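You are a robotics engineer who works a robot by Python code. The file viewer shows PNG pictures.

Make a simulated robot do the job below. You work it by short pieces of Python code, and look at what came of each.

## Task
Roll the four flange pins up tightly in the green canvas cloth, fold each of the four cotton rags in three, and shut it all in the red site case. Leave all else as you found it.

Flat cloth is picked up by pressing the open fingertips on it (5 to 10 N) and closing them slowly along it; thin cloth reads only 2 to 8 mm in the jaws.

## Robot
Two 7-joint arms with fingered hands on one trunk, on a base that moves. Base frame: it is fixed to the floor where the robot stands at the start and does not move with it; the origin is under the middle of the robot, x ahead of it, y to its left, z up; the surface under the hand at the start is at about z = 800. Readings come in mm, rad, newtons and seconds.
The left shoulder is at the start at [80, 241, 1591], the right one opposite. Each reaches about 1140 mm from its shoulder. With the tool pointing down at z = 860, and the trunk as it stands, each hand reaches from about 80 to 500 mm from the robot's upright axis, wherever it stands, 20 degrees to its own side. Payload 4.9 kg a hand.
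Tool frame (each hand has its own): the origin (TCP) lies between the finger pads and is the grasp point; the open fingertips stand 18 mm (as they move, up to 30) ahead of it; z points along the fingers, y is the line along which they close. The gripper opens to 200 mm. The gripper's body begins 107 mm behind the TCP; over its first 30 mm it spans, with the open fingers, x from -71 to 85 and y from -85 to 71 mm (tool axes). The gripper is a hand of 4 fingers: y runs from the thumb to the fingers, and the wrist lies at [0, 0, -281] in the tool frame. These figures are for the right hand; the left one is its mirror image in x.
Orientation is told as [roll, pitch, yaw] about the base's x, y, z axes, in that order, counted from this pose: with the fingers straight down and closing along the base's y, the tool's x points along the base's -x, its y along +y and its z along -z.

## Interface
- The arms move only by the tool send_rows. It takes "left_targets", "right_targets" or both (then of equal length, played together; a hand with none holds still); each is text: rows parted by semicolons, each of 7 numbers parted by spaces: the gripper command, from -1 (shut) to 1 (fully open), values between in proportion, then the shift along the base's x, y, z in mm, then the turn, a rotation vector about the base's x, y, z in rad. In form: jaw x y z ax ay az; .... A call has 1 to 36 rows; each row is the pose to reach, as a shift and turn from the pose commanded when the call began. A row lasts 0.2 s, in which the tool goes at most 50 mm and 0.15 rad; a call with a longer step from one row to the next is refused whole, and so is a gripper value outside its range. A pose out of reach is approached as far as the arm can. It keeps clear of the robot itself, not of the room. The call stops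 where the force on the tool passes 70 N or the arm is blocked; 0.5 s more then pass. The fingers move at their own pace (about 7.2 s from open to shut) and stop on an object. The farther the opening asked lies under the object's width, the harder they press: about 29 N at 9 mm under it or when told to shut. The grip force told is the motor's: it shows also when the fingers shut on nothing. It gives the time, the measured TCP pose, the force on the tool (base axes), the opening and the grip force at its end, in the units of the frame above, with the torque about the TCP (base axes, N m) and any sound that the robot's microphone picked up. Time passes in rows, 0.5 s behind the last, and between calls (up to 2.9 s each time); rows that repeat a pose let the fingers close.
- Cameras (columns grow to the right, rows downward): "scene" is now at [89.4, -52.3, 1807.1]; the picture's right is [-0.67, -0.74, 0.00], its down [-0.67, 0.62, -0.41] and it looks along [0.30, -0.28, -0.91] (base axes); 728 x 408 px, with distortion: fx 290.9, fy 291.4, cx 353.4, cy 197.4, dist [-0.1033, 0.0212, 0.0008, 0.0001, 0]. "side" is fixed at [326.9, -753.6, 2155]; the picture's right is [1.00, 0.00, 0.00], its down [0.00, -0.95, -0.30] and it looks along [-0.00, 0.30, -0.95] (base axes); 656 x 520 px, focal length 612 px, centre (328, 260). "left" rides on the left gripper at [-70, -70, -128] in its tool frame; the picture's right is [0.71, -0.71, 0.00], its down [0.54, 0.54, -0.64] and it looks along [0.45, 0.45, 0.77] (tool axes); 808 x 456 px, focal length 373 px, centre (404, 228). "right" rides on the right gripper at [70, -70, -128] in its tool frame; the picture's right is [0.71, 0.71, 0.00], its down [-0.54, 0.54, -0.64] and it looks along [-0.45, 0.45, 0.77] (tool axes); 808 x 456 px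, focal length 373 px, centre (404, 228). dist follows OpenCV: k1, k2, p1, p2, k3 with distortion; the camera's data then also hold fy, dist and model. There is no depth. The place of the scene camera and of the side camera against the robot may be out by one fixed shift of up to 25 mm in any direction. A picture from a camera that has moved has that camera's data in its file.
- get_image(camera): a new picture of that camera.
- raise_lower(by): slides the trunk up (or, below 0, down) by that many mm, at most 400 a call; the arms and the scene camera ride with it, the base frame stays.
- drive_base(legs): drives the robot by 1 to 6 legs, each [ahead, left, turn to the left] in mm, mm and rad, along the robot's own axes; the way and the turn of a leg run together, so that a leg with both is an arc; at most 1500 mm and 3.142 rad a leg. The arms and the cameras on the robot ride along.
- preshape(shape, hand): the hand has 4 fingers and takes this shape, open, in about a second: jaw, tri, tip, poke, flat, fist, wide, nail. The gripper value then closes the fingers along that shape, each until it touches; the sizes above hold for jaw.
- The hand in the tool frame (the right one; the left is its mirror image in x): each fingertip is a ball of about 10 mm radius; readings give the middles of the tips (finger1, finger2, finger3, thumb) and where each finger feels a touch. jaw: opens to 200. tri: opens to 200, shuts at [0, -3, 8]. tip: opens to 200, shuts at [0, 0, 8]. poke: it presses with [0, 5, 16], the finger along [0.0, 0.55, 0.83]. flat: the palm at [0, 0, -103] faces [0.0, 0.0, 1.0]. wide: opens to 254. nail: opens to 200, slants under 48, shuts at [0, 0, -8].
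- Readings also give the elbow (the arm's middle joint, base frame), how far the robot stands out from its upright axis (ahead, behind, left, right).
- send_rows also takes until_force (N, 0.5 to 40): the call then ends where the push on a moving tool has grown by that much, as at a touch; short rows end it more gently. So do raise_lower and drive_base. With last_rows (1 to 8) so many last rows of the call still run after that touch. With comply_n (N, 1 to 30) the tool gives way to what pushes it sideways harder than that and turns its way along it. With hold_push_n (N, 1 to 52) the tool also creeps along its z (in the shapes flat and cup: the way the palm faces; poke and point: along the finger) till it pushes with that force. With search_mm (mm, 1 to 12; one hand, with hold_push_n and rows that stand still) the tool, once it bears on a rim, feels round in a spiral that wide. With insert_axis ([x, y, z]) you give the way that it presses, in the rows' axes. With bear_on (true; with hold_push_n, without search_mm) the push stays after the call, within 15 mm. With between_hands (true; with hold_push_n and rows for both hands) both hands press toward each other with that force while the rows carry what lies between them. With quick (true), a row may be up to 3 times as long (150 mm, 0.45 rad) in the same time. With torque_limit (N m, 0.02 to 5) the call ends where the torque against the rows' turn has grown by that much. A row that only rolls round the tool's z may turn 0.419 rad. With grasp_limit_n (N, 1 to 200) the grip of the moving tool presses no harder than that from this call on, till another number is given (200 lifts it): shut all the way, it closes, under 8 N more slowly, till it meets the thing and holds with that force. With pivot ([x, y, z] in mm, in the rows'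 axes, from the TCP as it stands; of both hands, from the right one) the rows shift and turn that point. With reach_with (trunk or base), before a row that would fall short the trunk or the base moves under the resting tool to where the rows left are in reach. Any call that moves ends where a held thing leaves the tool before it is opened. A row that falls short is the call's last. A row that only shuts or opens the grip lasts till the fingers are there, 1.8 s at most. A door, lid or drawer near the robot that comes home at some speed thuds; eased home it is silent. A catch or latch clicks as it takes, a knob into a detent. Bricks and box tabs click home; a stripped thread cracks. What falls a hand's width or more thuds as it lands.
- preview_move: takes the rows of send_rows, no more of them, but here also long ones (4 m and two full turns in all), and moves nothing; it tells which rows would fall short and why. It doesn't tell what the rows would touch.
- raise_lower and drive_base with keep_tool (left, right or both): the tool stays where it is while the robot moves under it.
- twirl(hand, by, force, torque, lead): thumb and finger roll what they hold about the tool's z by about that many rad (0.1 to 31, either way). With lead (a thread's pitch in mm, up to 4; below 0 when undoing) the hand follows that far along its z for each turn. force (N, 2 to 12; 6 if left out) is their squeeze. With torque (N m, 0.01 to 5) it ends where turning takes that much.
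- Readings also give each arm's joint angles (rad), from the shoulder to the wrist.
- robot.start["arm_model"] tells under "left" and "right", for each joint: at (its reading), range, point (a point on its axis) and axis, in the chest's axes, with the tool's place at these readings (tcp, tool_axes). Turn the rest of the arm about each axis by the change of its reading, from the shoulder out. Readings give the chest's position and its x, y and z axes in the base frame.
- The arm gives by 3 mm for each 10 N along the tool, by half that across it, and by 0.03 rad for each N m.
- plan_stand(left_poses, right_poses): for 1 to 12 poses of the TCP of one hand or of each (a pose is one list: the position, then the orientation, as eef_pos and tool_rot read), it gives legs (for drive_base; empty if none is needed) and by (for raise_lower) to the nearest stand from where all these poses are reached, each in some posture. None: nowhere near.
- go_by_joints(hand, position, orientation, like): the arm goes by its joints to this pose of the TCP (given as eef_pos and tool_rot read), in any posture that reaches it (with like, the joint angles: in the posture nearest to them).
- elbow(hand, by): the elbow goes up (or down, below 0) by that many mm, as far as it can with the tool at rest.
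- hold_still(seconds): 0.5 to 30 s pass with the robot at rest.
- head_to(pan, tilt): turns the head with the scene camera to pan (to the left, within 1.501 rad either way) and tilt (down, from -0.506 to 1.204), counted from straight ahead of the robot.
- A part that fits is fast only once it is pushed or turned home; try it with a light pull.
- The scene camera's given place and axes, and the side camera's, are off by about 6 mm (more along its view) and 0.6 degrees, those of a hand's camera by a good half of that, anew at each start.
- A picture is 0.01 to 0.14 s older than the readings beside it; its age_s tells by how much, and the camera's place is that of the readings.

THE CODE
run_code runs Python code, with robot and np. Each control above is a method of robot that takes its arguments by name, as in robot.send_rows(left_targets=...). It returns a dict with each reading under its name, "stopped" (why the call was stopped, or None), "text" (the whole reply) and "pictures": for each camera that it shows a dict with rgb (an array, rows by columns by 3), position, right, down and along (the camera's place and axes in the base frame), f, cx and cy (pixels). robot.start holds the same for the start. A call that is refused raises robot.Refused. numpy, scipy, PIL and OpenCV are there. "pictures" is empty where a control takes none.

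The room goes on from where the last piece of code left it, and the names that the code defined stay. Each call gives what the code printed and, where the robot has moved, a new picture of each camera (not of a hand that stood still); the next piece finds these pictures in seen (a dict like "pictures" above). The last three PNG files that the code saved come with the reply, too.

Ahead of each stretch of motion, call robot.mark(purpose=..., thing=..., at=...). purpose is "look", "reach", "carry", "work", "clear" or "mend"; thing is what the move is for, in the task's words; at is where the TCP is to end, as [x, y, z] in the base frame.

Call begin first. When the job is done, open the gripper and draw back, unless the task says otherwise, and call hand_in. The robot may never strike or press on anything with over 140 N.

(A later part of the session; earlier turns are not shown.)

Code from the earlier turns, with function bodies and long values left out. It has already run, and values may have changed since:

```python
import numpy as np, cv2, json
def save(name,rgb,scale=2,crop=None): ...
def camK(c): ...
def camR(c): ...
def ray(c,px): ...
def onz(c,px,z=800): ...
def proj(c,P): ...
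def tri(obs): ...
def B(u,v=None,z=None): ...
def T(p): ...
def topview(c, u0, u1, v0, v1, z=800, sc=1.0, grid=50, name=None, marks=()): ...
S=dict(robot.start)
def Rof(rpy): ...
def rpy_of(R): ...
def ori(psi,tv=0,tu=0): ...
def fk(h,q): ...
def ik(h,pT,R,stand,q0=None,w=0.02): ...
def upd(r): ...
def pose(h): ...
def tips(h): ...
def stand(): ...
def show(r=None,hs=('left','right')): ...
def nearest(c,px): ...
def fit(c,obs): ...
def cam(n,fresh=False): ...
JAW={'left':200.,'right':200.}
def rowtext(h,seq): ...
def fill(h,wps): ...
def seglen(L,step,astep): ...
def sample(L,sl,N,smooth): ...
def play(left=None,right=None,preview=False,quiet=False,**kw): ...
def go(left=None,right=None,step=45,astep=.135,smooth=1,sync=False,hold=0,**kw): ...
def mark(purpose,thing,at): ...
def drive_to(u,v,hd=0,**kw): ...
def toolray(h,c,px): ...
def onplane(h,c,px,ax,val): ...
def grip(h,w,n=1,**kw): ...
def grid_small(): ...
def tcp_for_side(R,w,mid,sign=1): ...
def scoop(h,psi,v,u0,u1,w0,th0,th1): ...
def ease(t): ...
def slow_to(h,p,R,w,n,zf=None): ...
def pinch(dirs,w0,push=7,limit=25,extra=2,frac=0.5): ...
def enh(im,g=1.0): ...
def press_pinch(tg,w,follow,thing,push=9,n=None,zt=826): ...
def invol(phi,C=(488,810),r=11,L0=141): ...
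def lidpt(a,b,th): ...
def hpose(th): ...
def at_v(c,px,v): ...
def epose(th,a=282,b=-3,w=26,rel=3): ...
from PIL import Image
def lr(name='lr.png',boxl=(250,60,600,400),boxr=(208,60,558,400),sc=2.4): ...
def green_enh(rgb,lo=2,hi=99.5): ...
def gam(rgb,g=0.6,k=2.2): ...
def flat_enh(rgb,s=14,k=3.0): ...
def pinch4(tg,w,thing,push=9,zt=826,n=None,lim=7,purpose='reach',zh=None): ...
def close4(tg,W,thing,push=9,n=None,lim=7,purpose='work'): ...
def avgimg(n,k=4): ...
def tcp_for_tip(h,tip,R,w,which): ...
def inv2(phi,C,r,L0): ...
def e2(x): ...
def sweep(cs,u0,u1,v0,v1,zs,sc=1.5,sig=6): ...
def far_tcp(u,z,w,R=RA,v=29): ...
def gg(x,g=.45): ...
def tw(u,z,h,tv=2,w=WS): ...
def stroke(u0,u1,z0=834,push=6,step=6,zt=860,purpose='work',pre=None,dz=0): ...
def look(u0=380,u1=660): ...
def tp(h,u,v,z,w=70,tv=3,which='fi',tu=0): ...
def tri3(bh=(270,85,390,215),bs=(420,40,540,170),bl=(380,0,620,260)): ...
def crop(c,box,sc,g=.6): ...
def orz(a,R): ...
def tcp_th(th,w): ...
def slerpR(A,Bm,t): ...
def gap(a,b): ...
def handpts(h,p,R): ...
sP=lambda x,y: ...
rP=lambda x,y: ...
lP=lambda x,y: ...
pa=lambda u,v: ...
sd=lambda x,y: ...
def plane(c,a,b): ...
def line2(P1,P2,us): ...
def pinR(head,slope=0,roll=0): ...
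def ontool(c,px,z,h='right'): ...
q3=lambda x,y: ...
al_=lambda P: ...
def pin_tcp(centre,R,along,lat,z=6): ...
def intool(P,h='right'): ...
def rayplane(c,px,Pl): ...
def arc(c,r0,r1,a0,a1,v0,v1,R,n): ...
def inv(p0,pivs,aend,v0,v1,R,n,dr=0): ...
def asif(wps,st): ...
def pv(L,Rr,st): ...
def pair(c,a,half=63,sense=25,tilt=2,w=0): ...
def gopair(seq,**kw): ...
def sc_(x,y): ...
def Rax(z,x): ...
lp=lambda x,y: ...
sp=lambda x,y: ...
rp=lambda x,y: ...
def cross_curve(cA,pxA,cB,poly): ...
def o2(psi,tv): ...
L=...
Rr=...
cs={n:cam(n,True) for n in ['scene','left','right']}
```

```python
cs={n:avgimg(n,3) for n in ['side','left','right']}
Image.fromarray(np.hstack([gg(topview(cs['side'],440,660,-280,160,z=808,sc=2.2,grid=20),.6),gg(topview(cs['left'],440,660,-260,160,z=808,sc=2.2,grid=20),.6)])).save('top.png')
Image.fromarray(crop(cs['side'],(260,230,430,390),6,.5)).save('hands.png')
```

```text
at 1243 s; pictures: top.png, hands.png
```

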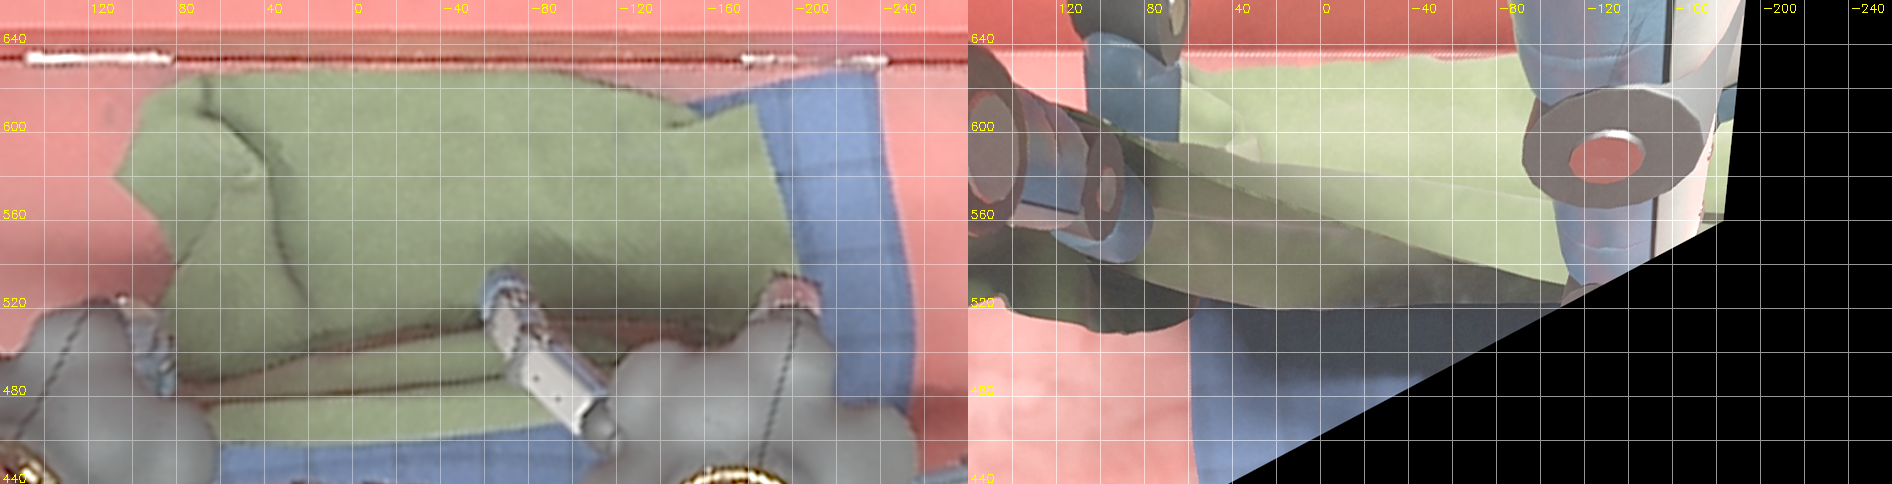

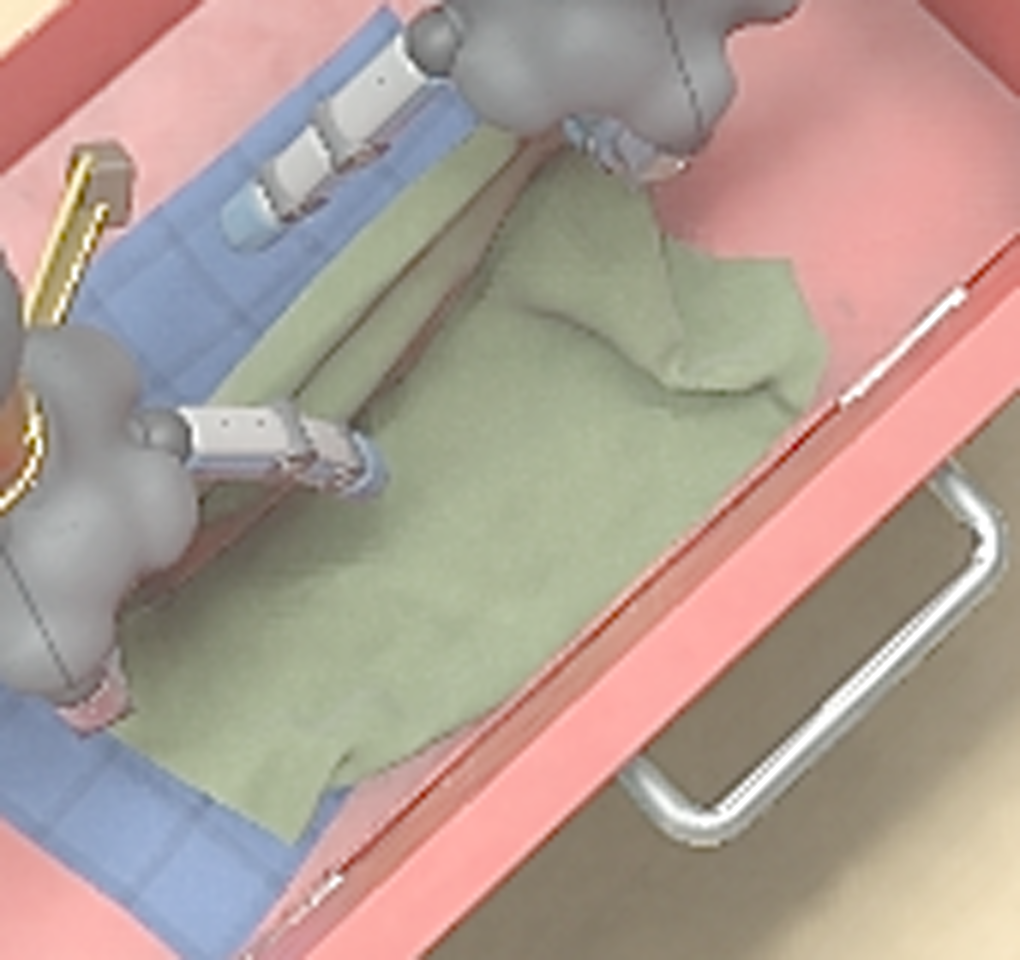

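```python
mark('carry','green canvas cloth',[397,65,856])
L=[((450,64,900),o2(-105,16),0),((412,65,868),o2(-104,27),0),((397,65,856),o2(-104,30),0)]
Rr=[((475,-195,863),o2(-109,-2),0),((448,-195,841),o2(-110,3),0),((436,-195,833),o2(-110,5),0)]
r=go(left=L,right=Rr,sync=True,step=12,astep=.08,hold=2)
cs={n:cam(n,True) for n in ['side','scene','left','right']}
Image.fromarray(np.vstack([cv2.resize(gg(topview(cs['side'],340,660,-280,160,z=808,sc=2.2,grid=20),.6),(1616,1175))[:,:],np.hstack([gg(cs['left']['rgb'],.5),gg(cs['right']['rgb'],.5)])])).save('top.png')
```

```text
> left_mean force: [-1.72, -0.6, -0.1]
  > right_mean force: [2.33, 2.02, -0.66]
  > left joints allow a turn about the tool's z of: [3.665, -2.793]
  > right joints allow a turn about the tool's z of: [2.269, -4.887]
left T [397.5  64.5 855.7] psi,tv,tu [-104.1   29.9   -0.3] F [-0.7 -1.6  0. ] w 0.0 g 9.4 q [0.78, 0.76, -1.89, 1.41, 1.17, -1.57, 0.6]
right T [ 436.  -194.8  833.3] psi,tv,tu [-109.7    4.9   -0.1] F [ 0.1  2.8 -0.3] w 0.0 g 22.2 q [0.8, 0.89, -2.15, 1.63, 0.87, -1.2, 1.53]
t 1246.7 stand [ -37.7  -73.2   -0.2 1599.9]
at 1247 s; pictures: scene, right, left, side, top.png
```

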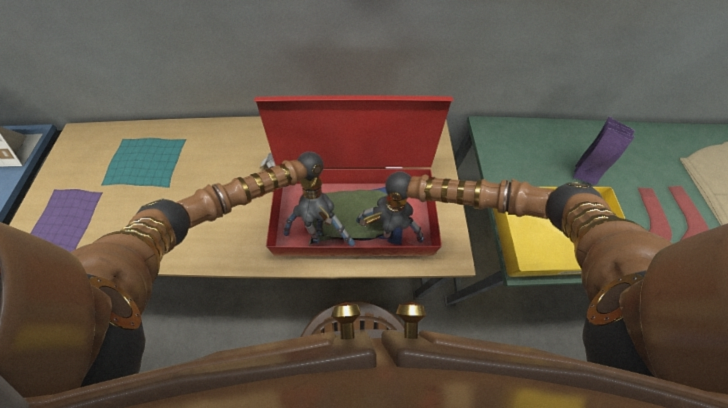

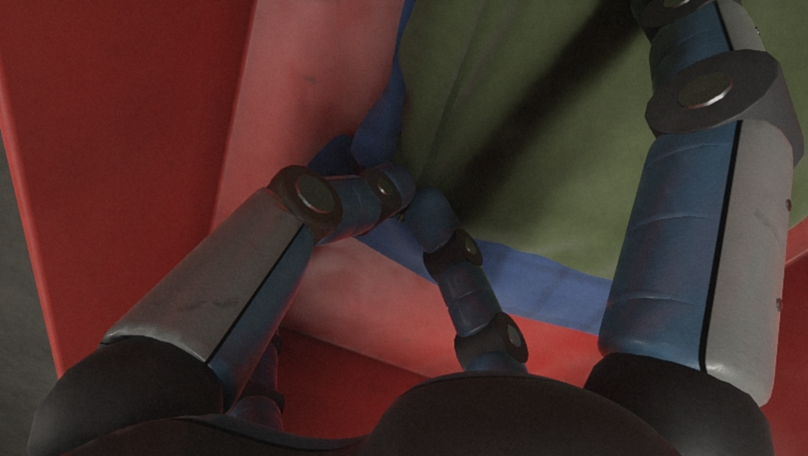

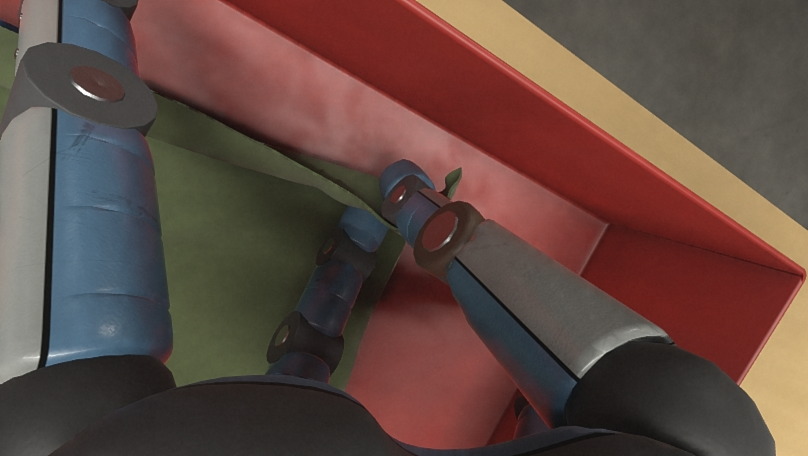

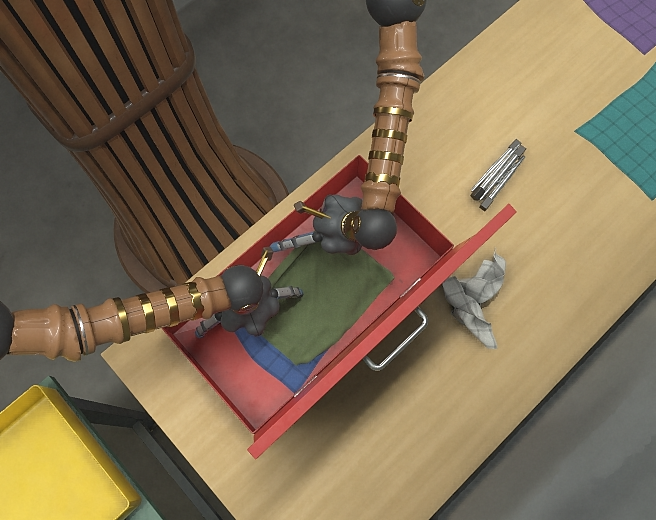

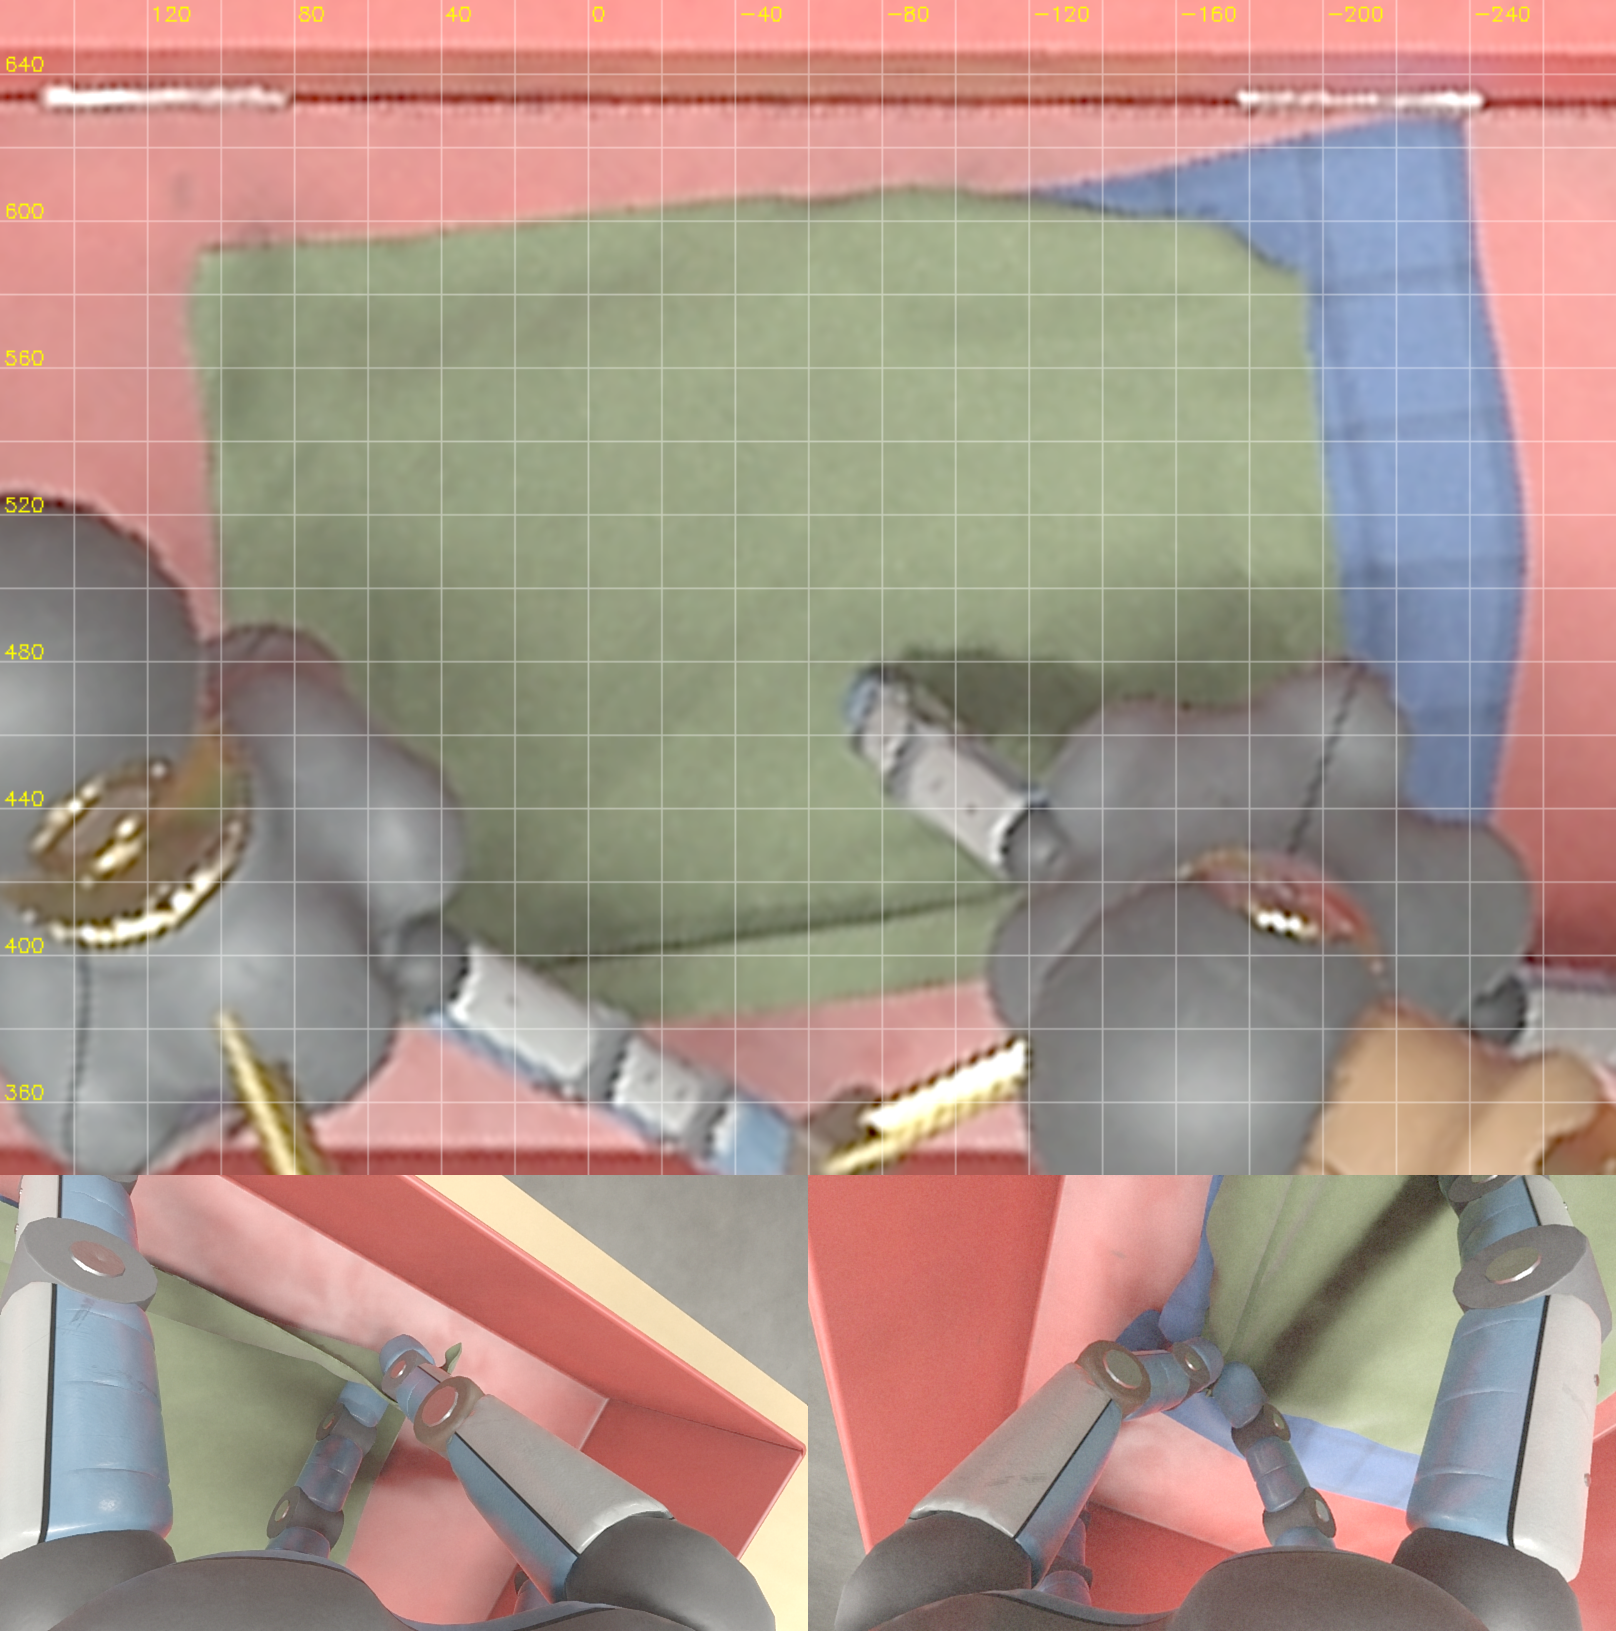

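```python
mark('clear','green canvas cloth',[430,60,980])
a=(np.array([400,64,853.]),o2(-104,30),22);b=(np.array([436,-194,833.]),o2(-110,5),28)
play(left=[a]*5,right=[b]*5,quiet=True)
go(left=[((400,64,890),o2(-104,28),26),((420,66,960),o2(-106,15),34),((430,130,1000),o2(-140,0),38)],right=[((436,-192,870),o2(-110,5),30),((440,-190,950),o2(-108,0),36),((440,-190,985),o2(-100,0),38)],sync=True,step=28,hold=1)
cs={n:avgimg(n,3) for n in ['side','scene','left','right']}
ims=[gg(topview(cs[n],330,660,-290,150,z=807,sc=2,grid=20),.6) for n in cs]
Image.fromarray(np.vstack([np.hstack(ims[:2]),np.hstack(ims[2:])])).save('top.png')
```

```text
> left joints allow a turn about the tool's z of: [3.84, -3.491]
  > right joints allow a turn about the tool's z of: [2.269, -5.061]
left T [ 430.4  130.3 1000.3] psi,tv,tu [-139.9    0.    -0.2] F [-1.6 -1.3 -0.7] w 37.6 g 0.1 q [1.09, 1.09, -2.11, 2.1, 0.88, -1.4, 0.33]
right T [ 439.8 -189.2  985.1] psi,tv,tu [-100.1    0.1   -0.1] F [ 0.2  0.4 -1.9] w 37.2 g 0.0 q [0.84, 1.08, -2.08, 2.01, 0.9, -1.38, 1.55]
t 1251.5 stand [ -37.7  -73.2   -0.2 1600.7]
at 1252 s; pictures: scene, right, left, side, top.png
```

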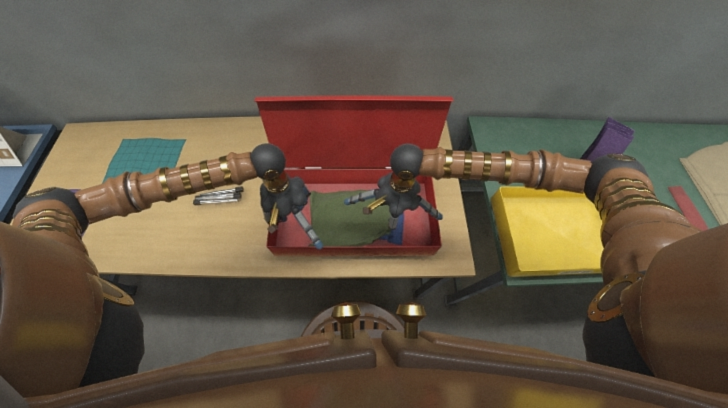

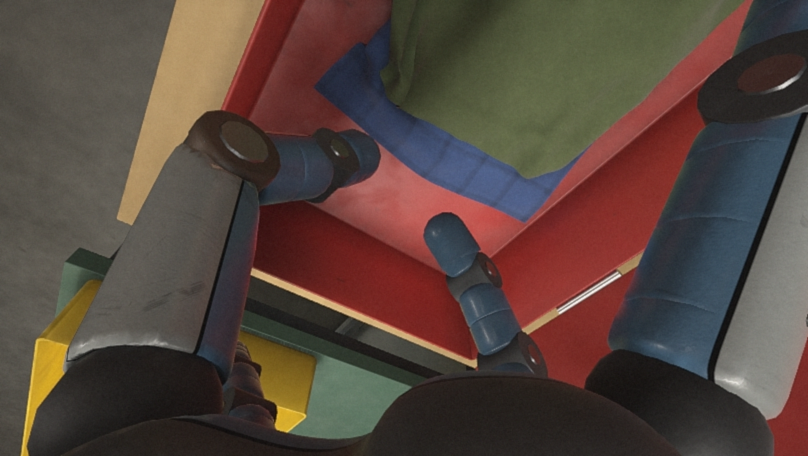

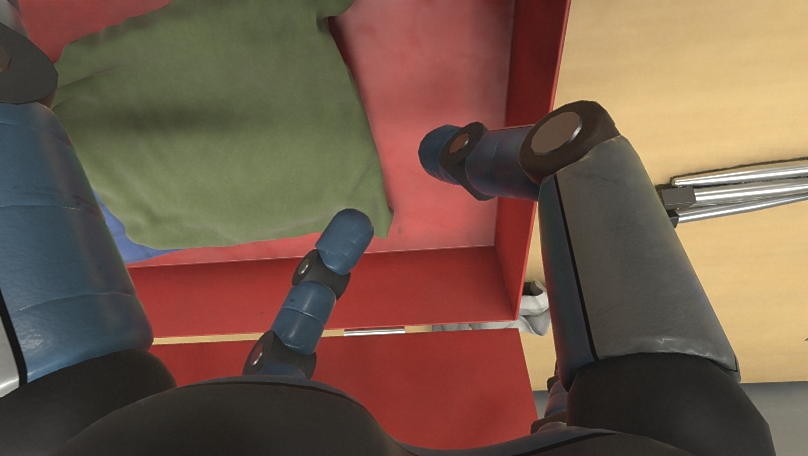

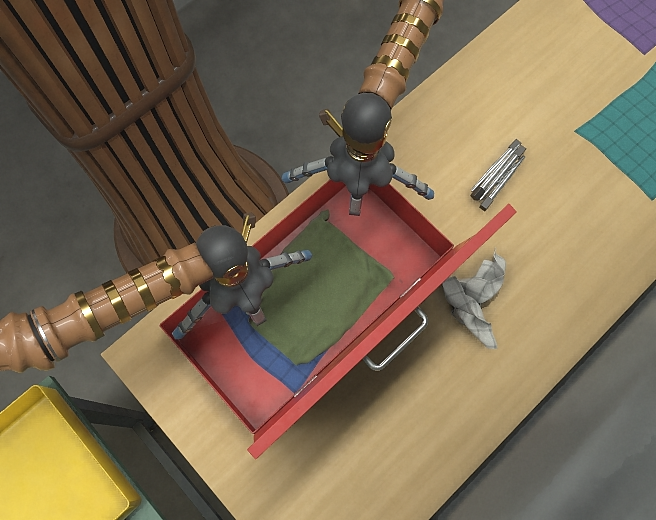

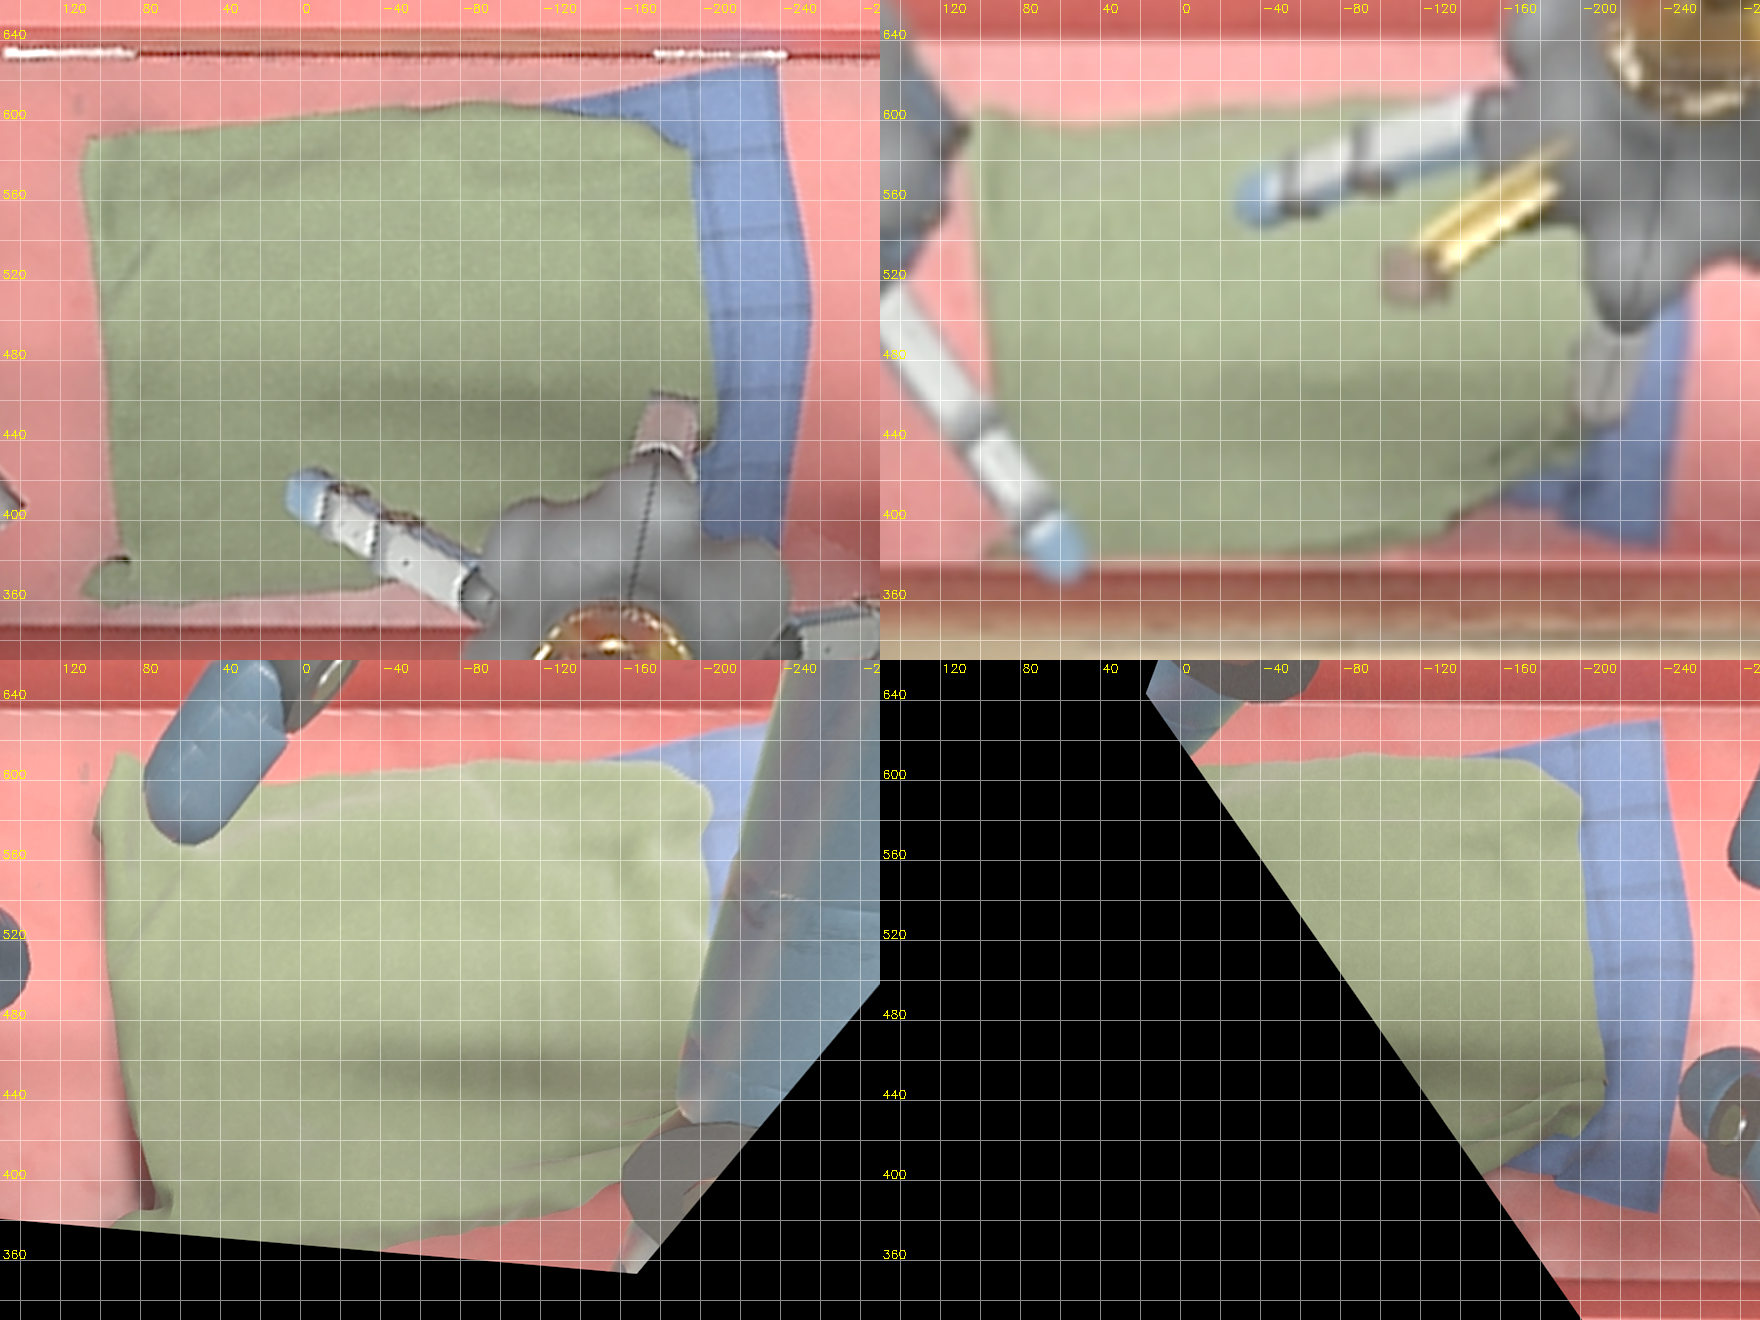

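```python
R=ori(-90)
mark('reach','green canvas cloth',[490,25,826])
go(left=[((470,60,960),ori(-105),70),((490,25,890),R,88),((490,25,845),R,88)],right=[((440,-235,1000),ori(-60),38)],step=28,quiet=True)
go(left=[((490,25,832),R,88)],step=10,quiet=True)
play(left=[(np.array([490,25,827.]),R,88)]*3,hold_push_n=6,quiet=True)
p=T(pose('left')[0]);print(p,T(S['left_force']))
mark('work','green canvas cloth',[490,60,824])
play(left=[(np.array([490,25+7*(i+1),p[2]]),R,88) for i in range(5)],hold_push_n=6,quiet=True)
print(T(pose('left')[0]),T(S['left_force']))
mark('clear','green canvas cloth',[450,200,1000])
go(left=[((490,59,865),R,88),((485,62,950),ori(-95),88),((450,200,1000),ori(-150),88)],step=35,quiet=True)
cs={n:avgimg(n,3) for n in ['side','scene']}
ims=[gg(topview(cs[n],330,660,-270,180,z=807,sc=2,grid=20),.6) for n in cs]
Image.fromarray(np.hstack(ims[:2])).save('top.png')
```

```text
[490.1  24.8 824.8] [-1.1  0.4  1.1]
[488.9  57.9 824.5] [-1.6 -3.4  6.9]
at 1262 s; pictures: scene, right, left, side, top.png
```

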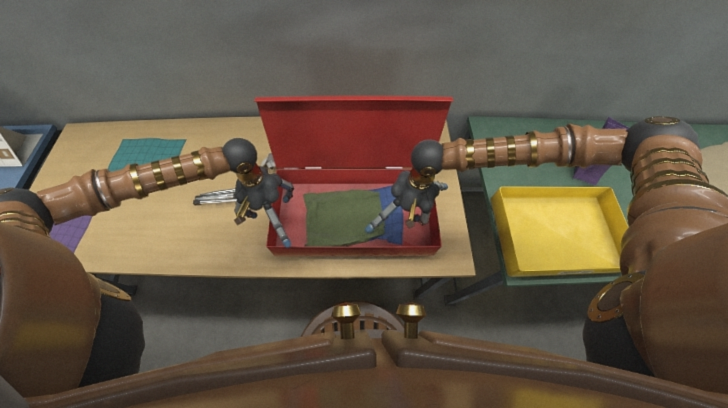

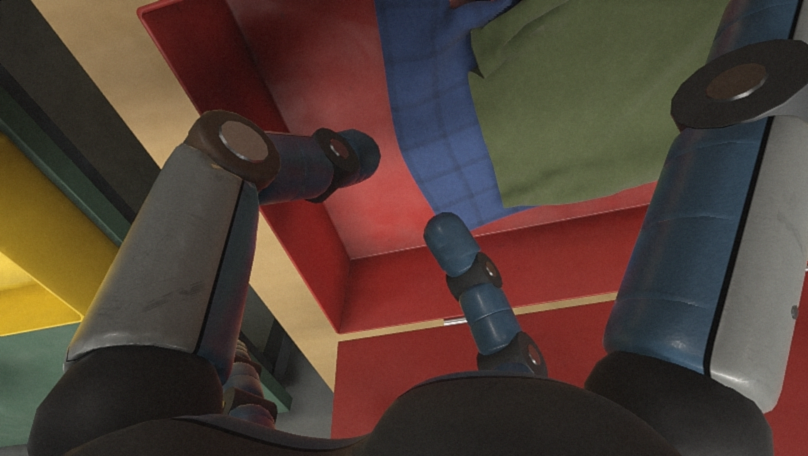

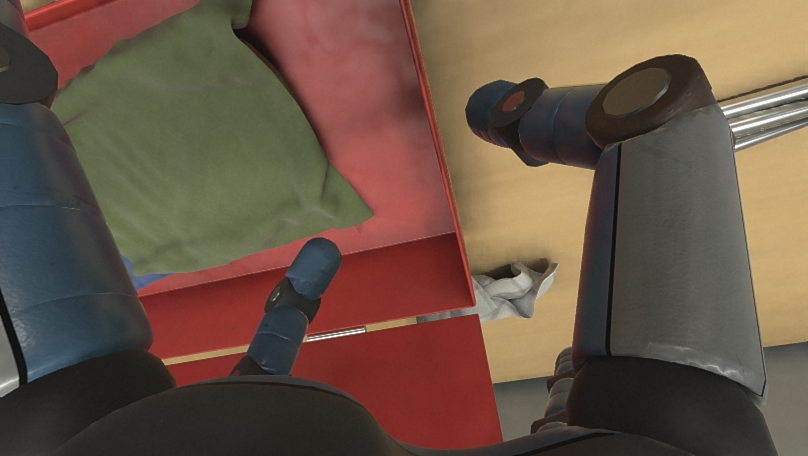

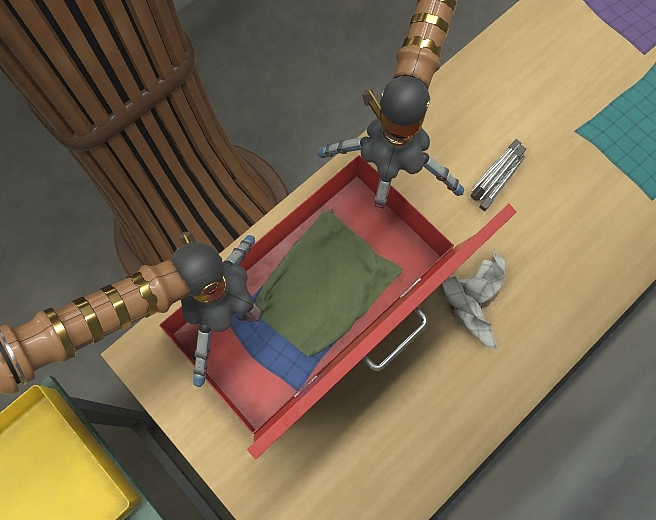

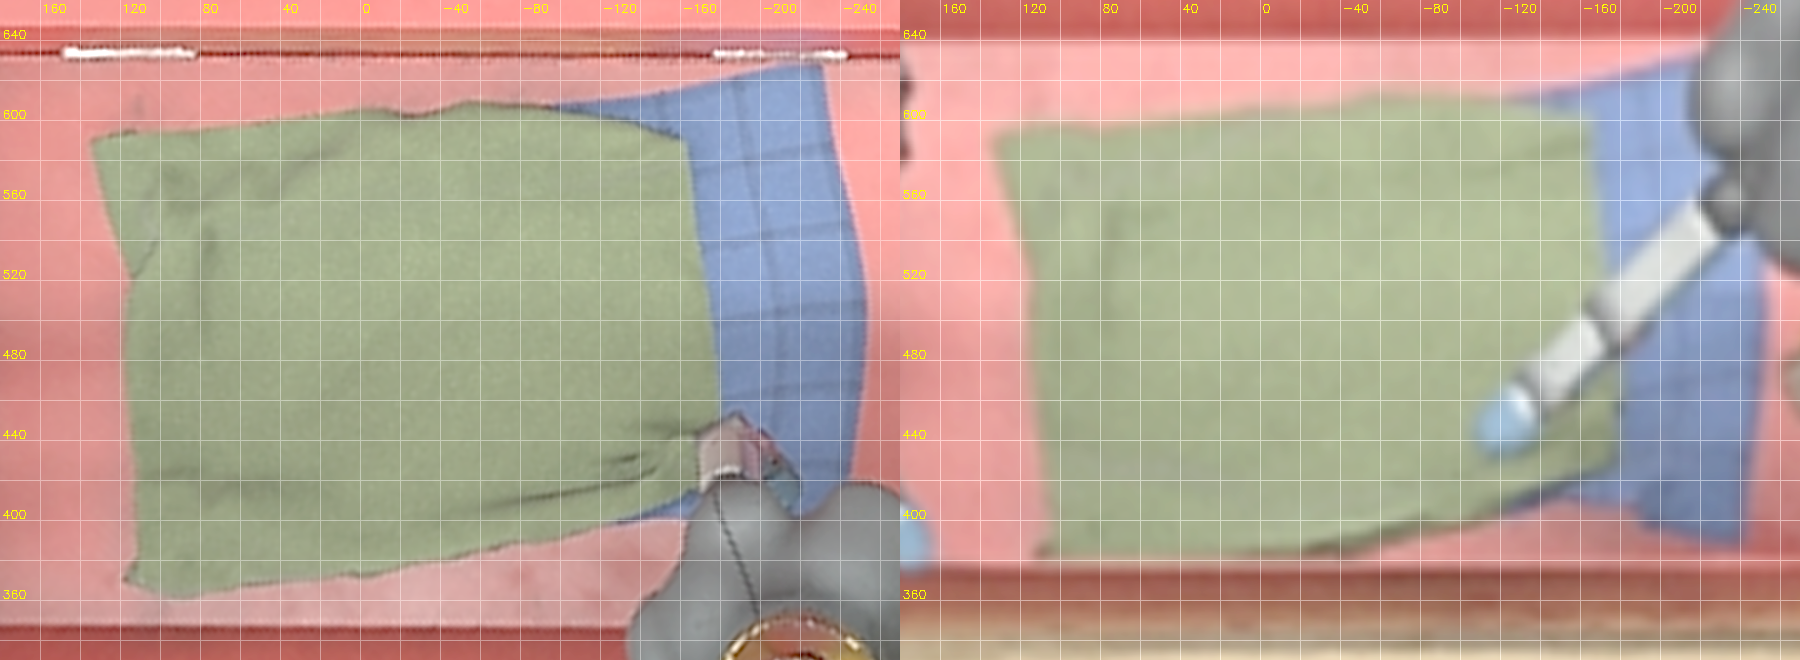

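```python
mark('reach','flange pin',[590,495,900])
upd(robot.preshape(shape='jaw',hand='left'));JAW['left']=200
upd(robot.raise_lower(by=-40))
go(left=[((480,350,975),ori(-185),70),((560,480,940),ori(-220),70),((590,520,905),ori(-228),70)],right=[((450,-215,975),ori(-62),40)],step=30,hold=6)
cs={n:avgimg(n,3) for n in ['side','scene','left']}
ims=[gg(topview(cs[n],530,670,370,620,z=809,sc=3.8,grid=20),.8) for n in cs]
Image.fromarray(np.vstack([np.hstack(ims[:2]),np.hstack([ims[2],cv2.resize(gg(cs['left']['rgb'],.8),ims[2].shape[1::-1])])])).save('top.png')
```

```text
> left_mean force: [-0.58, 1.26, -0.51]
  > right_mean force: [0.29, -0.18, -0.72]
  > left joints allow a turn about the tool's z of: [0.698, -5.236]
  > right joints allow a turn about the tool's z of: [3.142, -4.189]
left T [590.6 518.4 904.3] psi,tv,tu [132.1   0.1   0.1] F [-0.4  0.8 -0.1] w 71.2 g 0.0 q [1.13, 1.34, -2.17, 1.24, 1.52, -0.93, -2.21]
right T [ 450.3 -216.   974. ] psi,tv,tu [-61.8   0.3   0.2] F [ 0.8 -0.2 -0.9] w 38.9 g 0.1 q [0.8, 1.29, -2.14, 2.05, 1.03, -1.23, 0.95]
t 1269.1 stand [ -37.7  -73.2   -0.2 1560.7]
at 1269 s; pictures: scene, right, left, side, top.png
```

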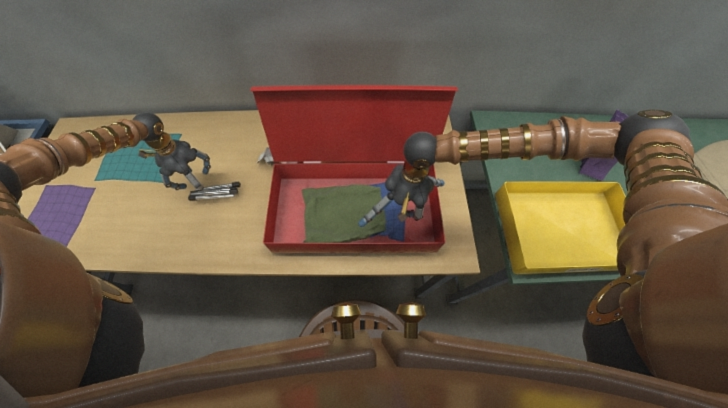

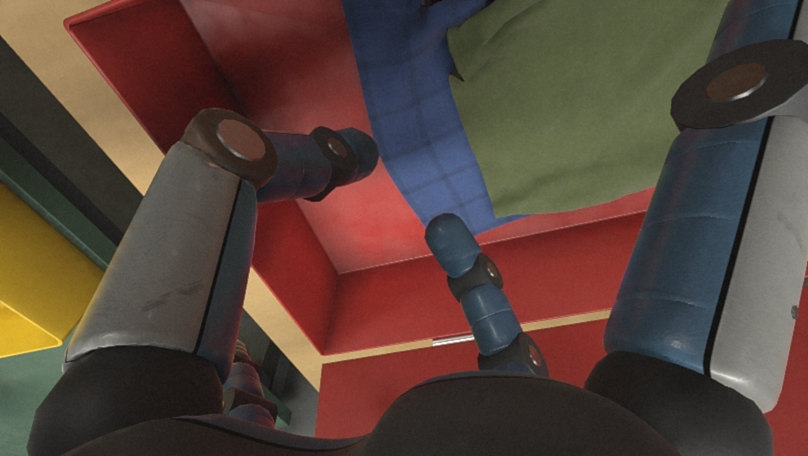

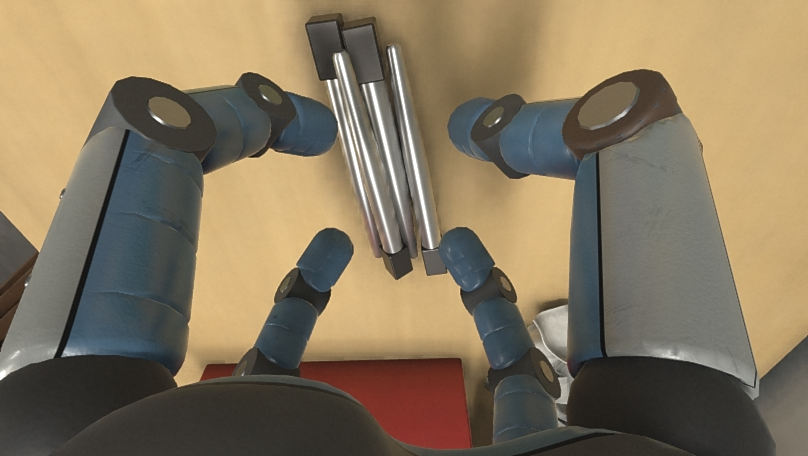

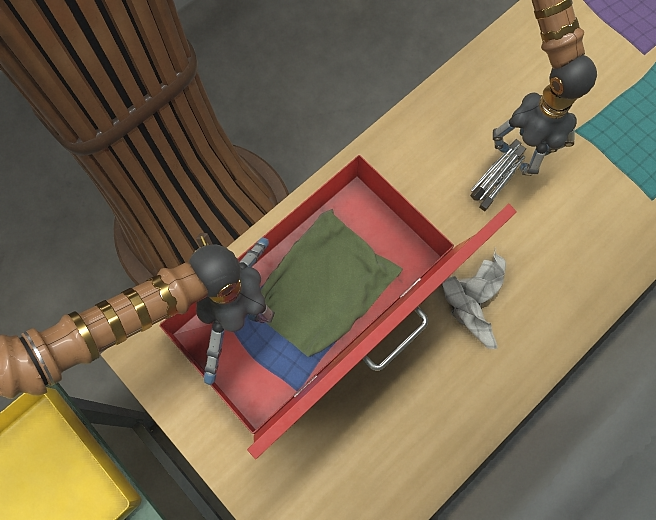

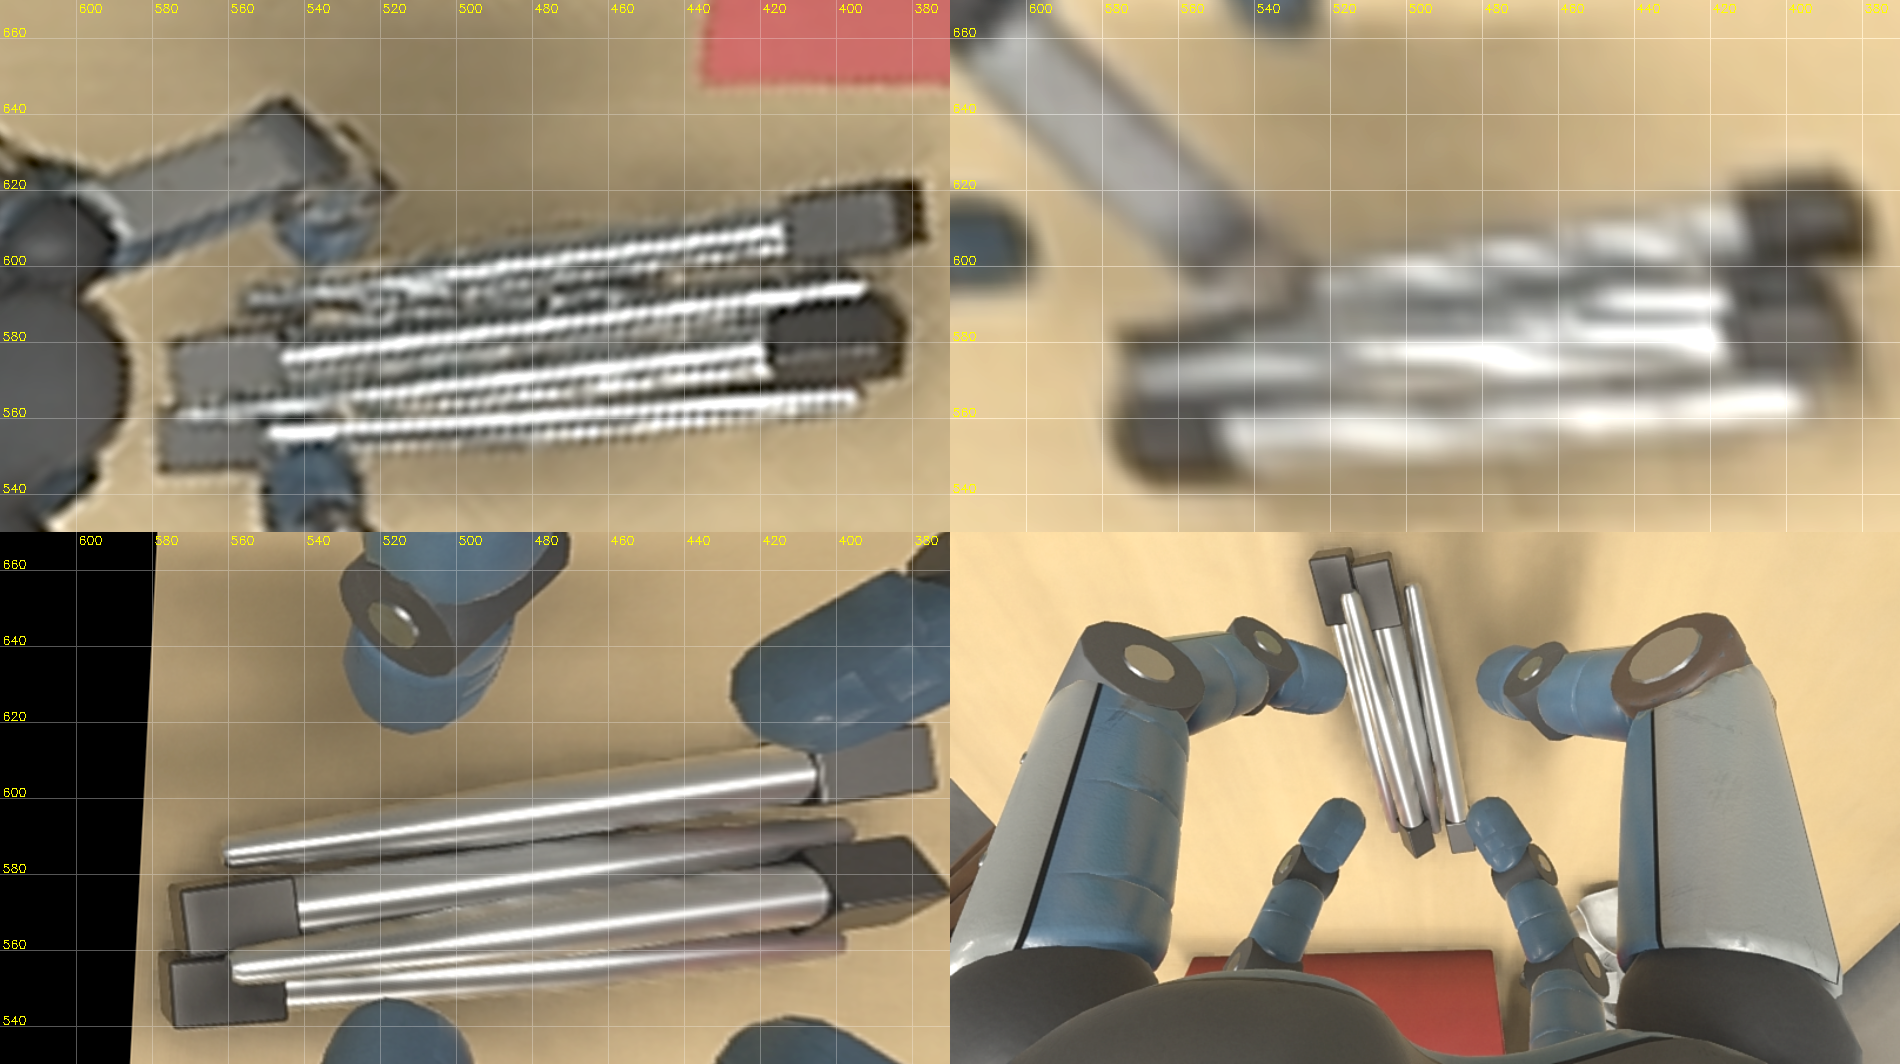

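```python
R=ori(-218.2,0,2.9)
mark('reach','flange pin',[571.5,446,830])
go(left=[((573,455,865),R,46),((571.5,446,842),R,46),((571.5,446,830.5),R,46)],step=14,hold=1)
print(tips('left'))
c=cam('left',True);Image.fromarray(crop(c,(200,0,600,340),3,.8)).save('top.png')
```

```text
> left_touch: [-, -, [30.3, 4.5, 19.5], [-5.9, -34.3, 20.0]]
  > left joints allow a turn about the tool's z of: [1.222, -5.411]
left T [571.3 446.3 833.1] psi,tv,tu [141.6   0.1   3. ] F [-0.6  1.5  4.8] w 46.4 g 0.0 q [1.08, 1.22, -2.2, 1.28, 1.28, -0.91, -1.81]
t 1271.5 stand [ -37.7  -73.2   -0.2 1560.7]
[[545.5 467.2 826. ]
 [550.3 420.8 823.3]
 [596.5 426.6 824.1]
 [591.9 472.5 826.2]]
at 1272 s; pictures: scene, left, side, top.png
```

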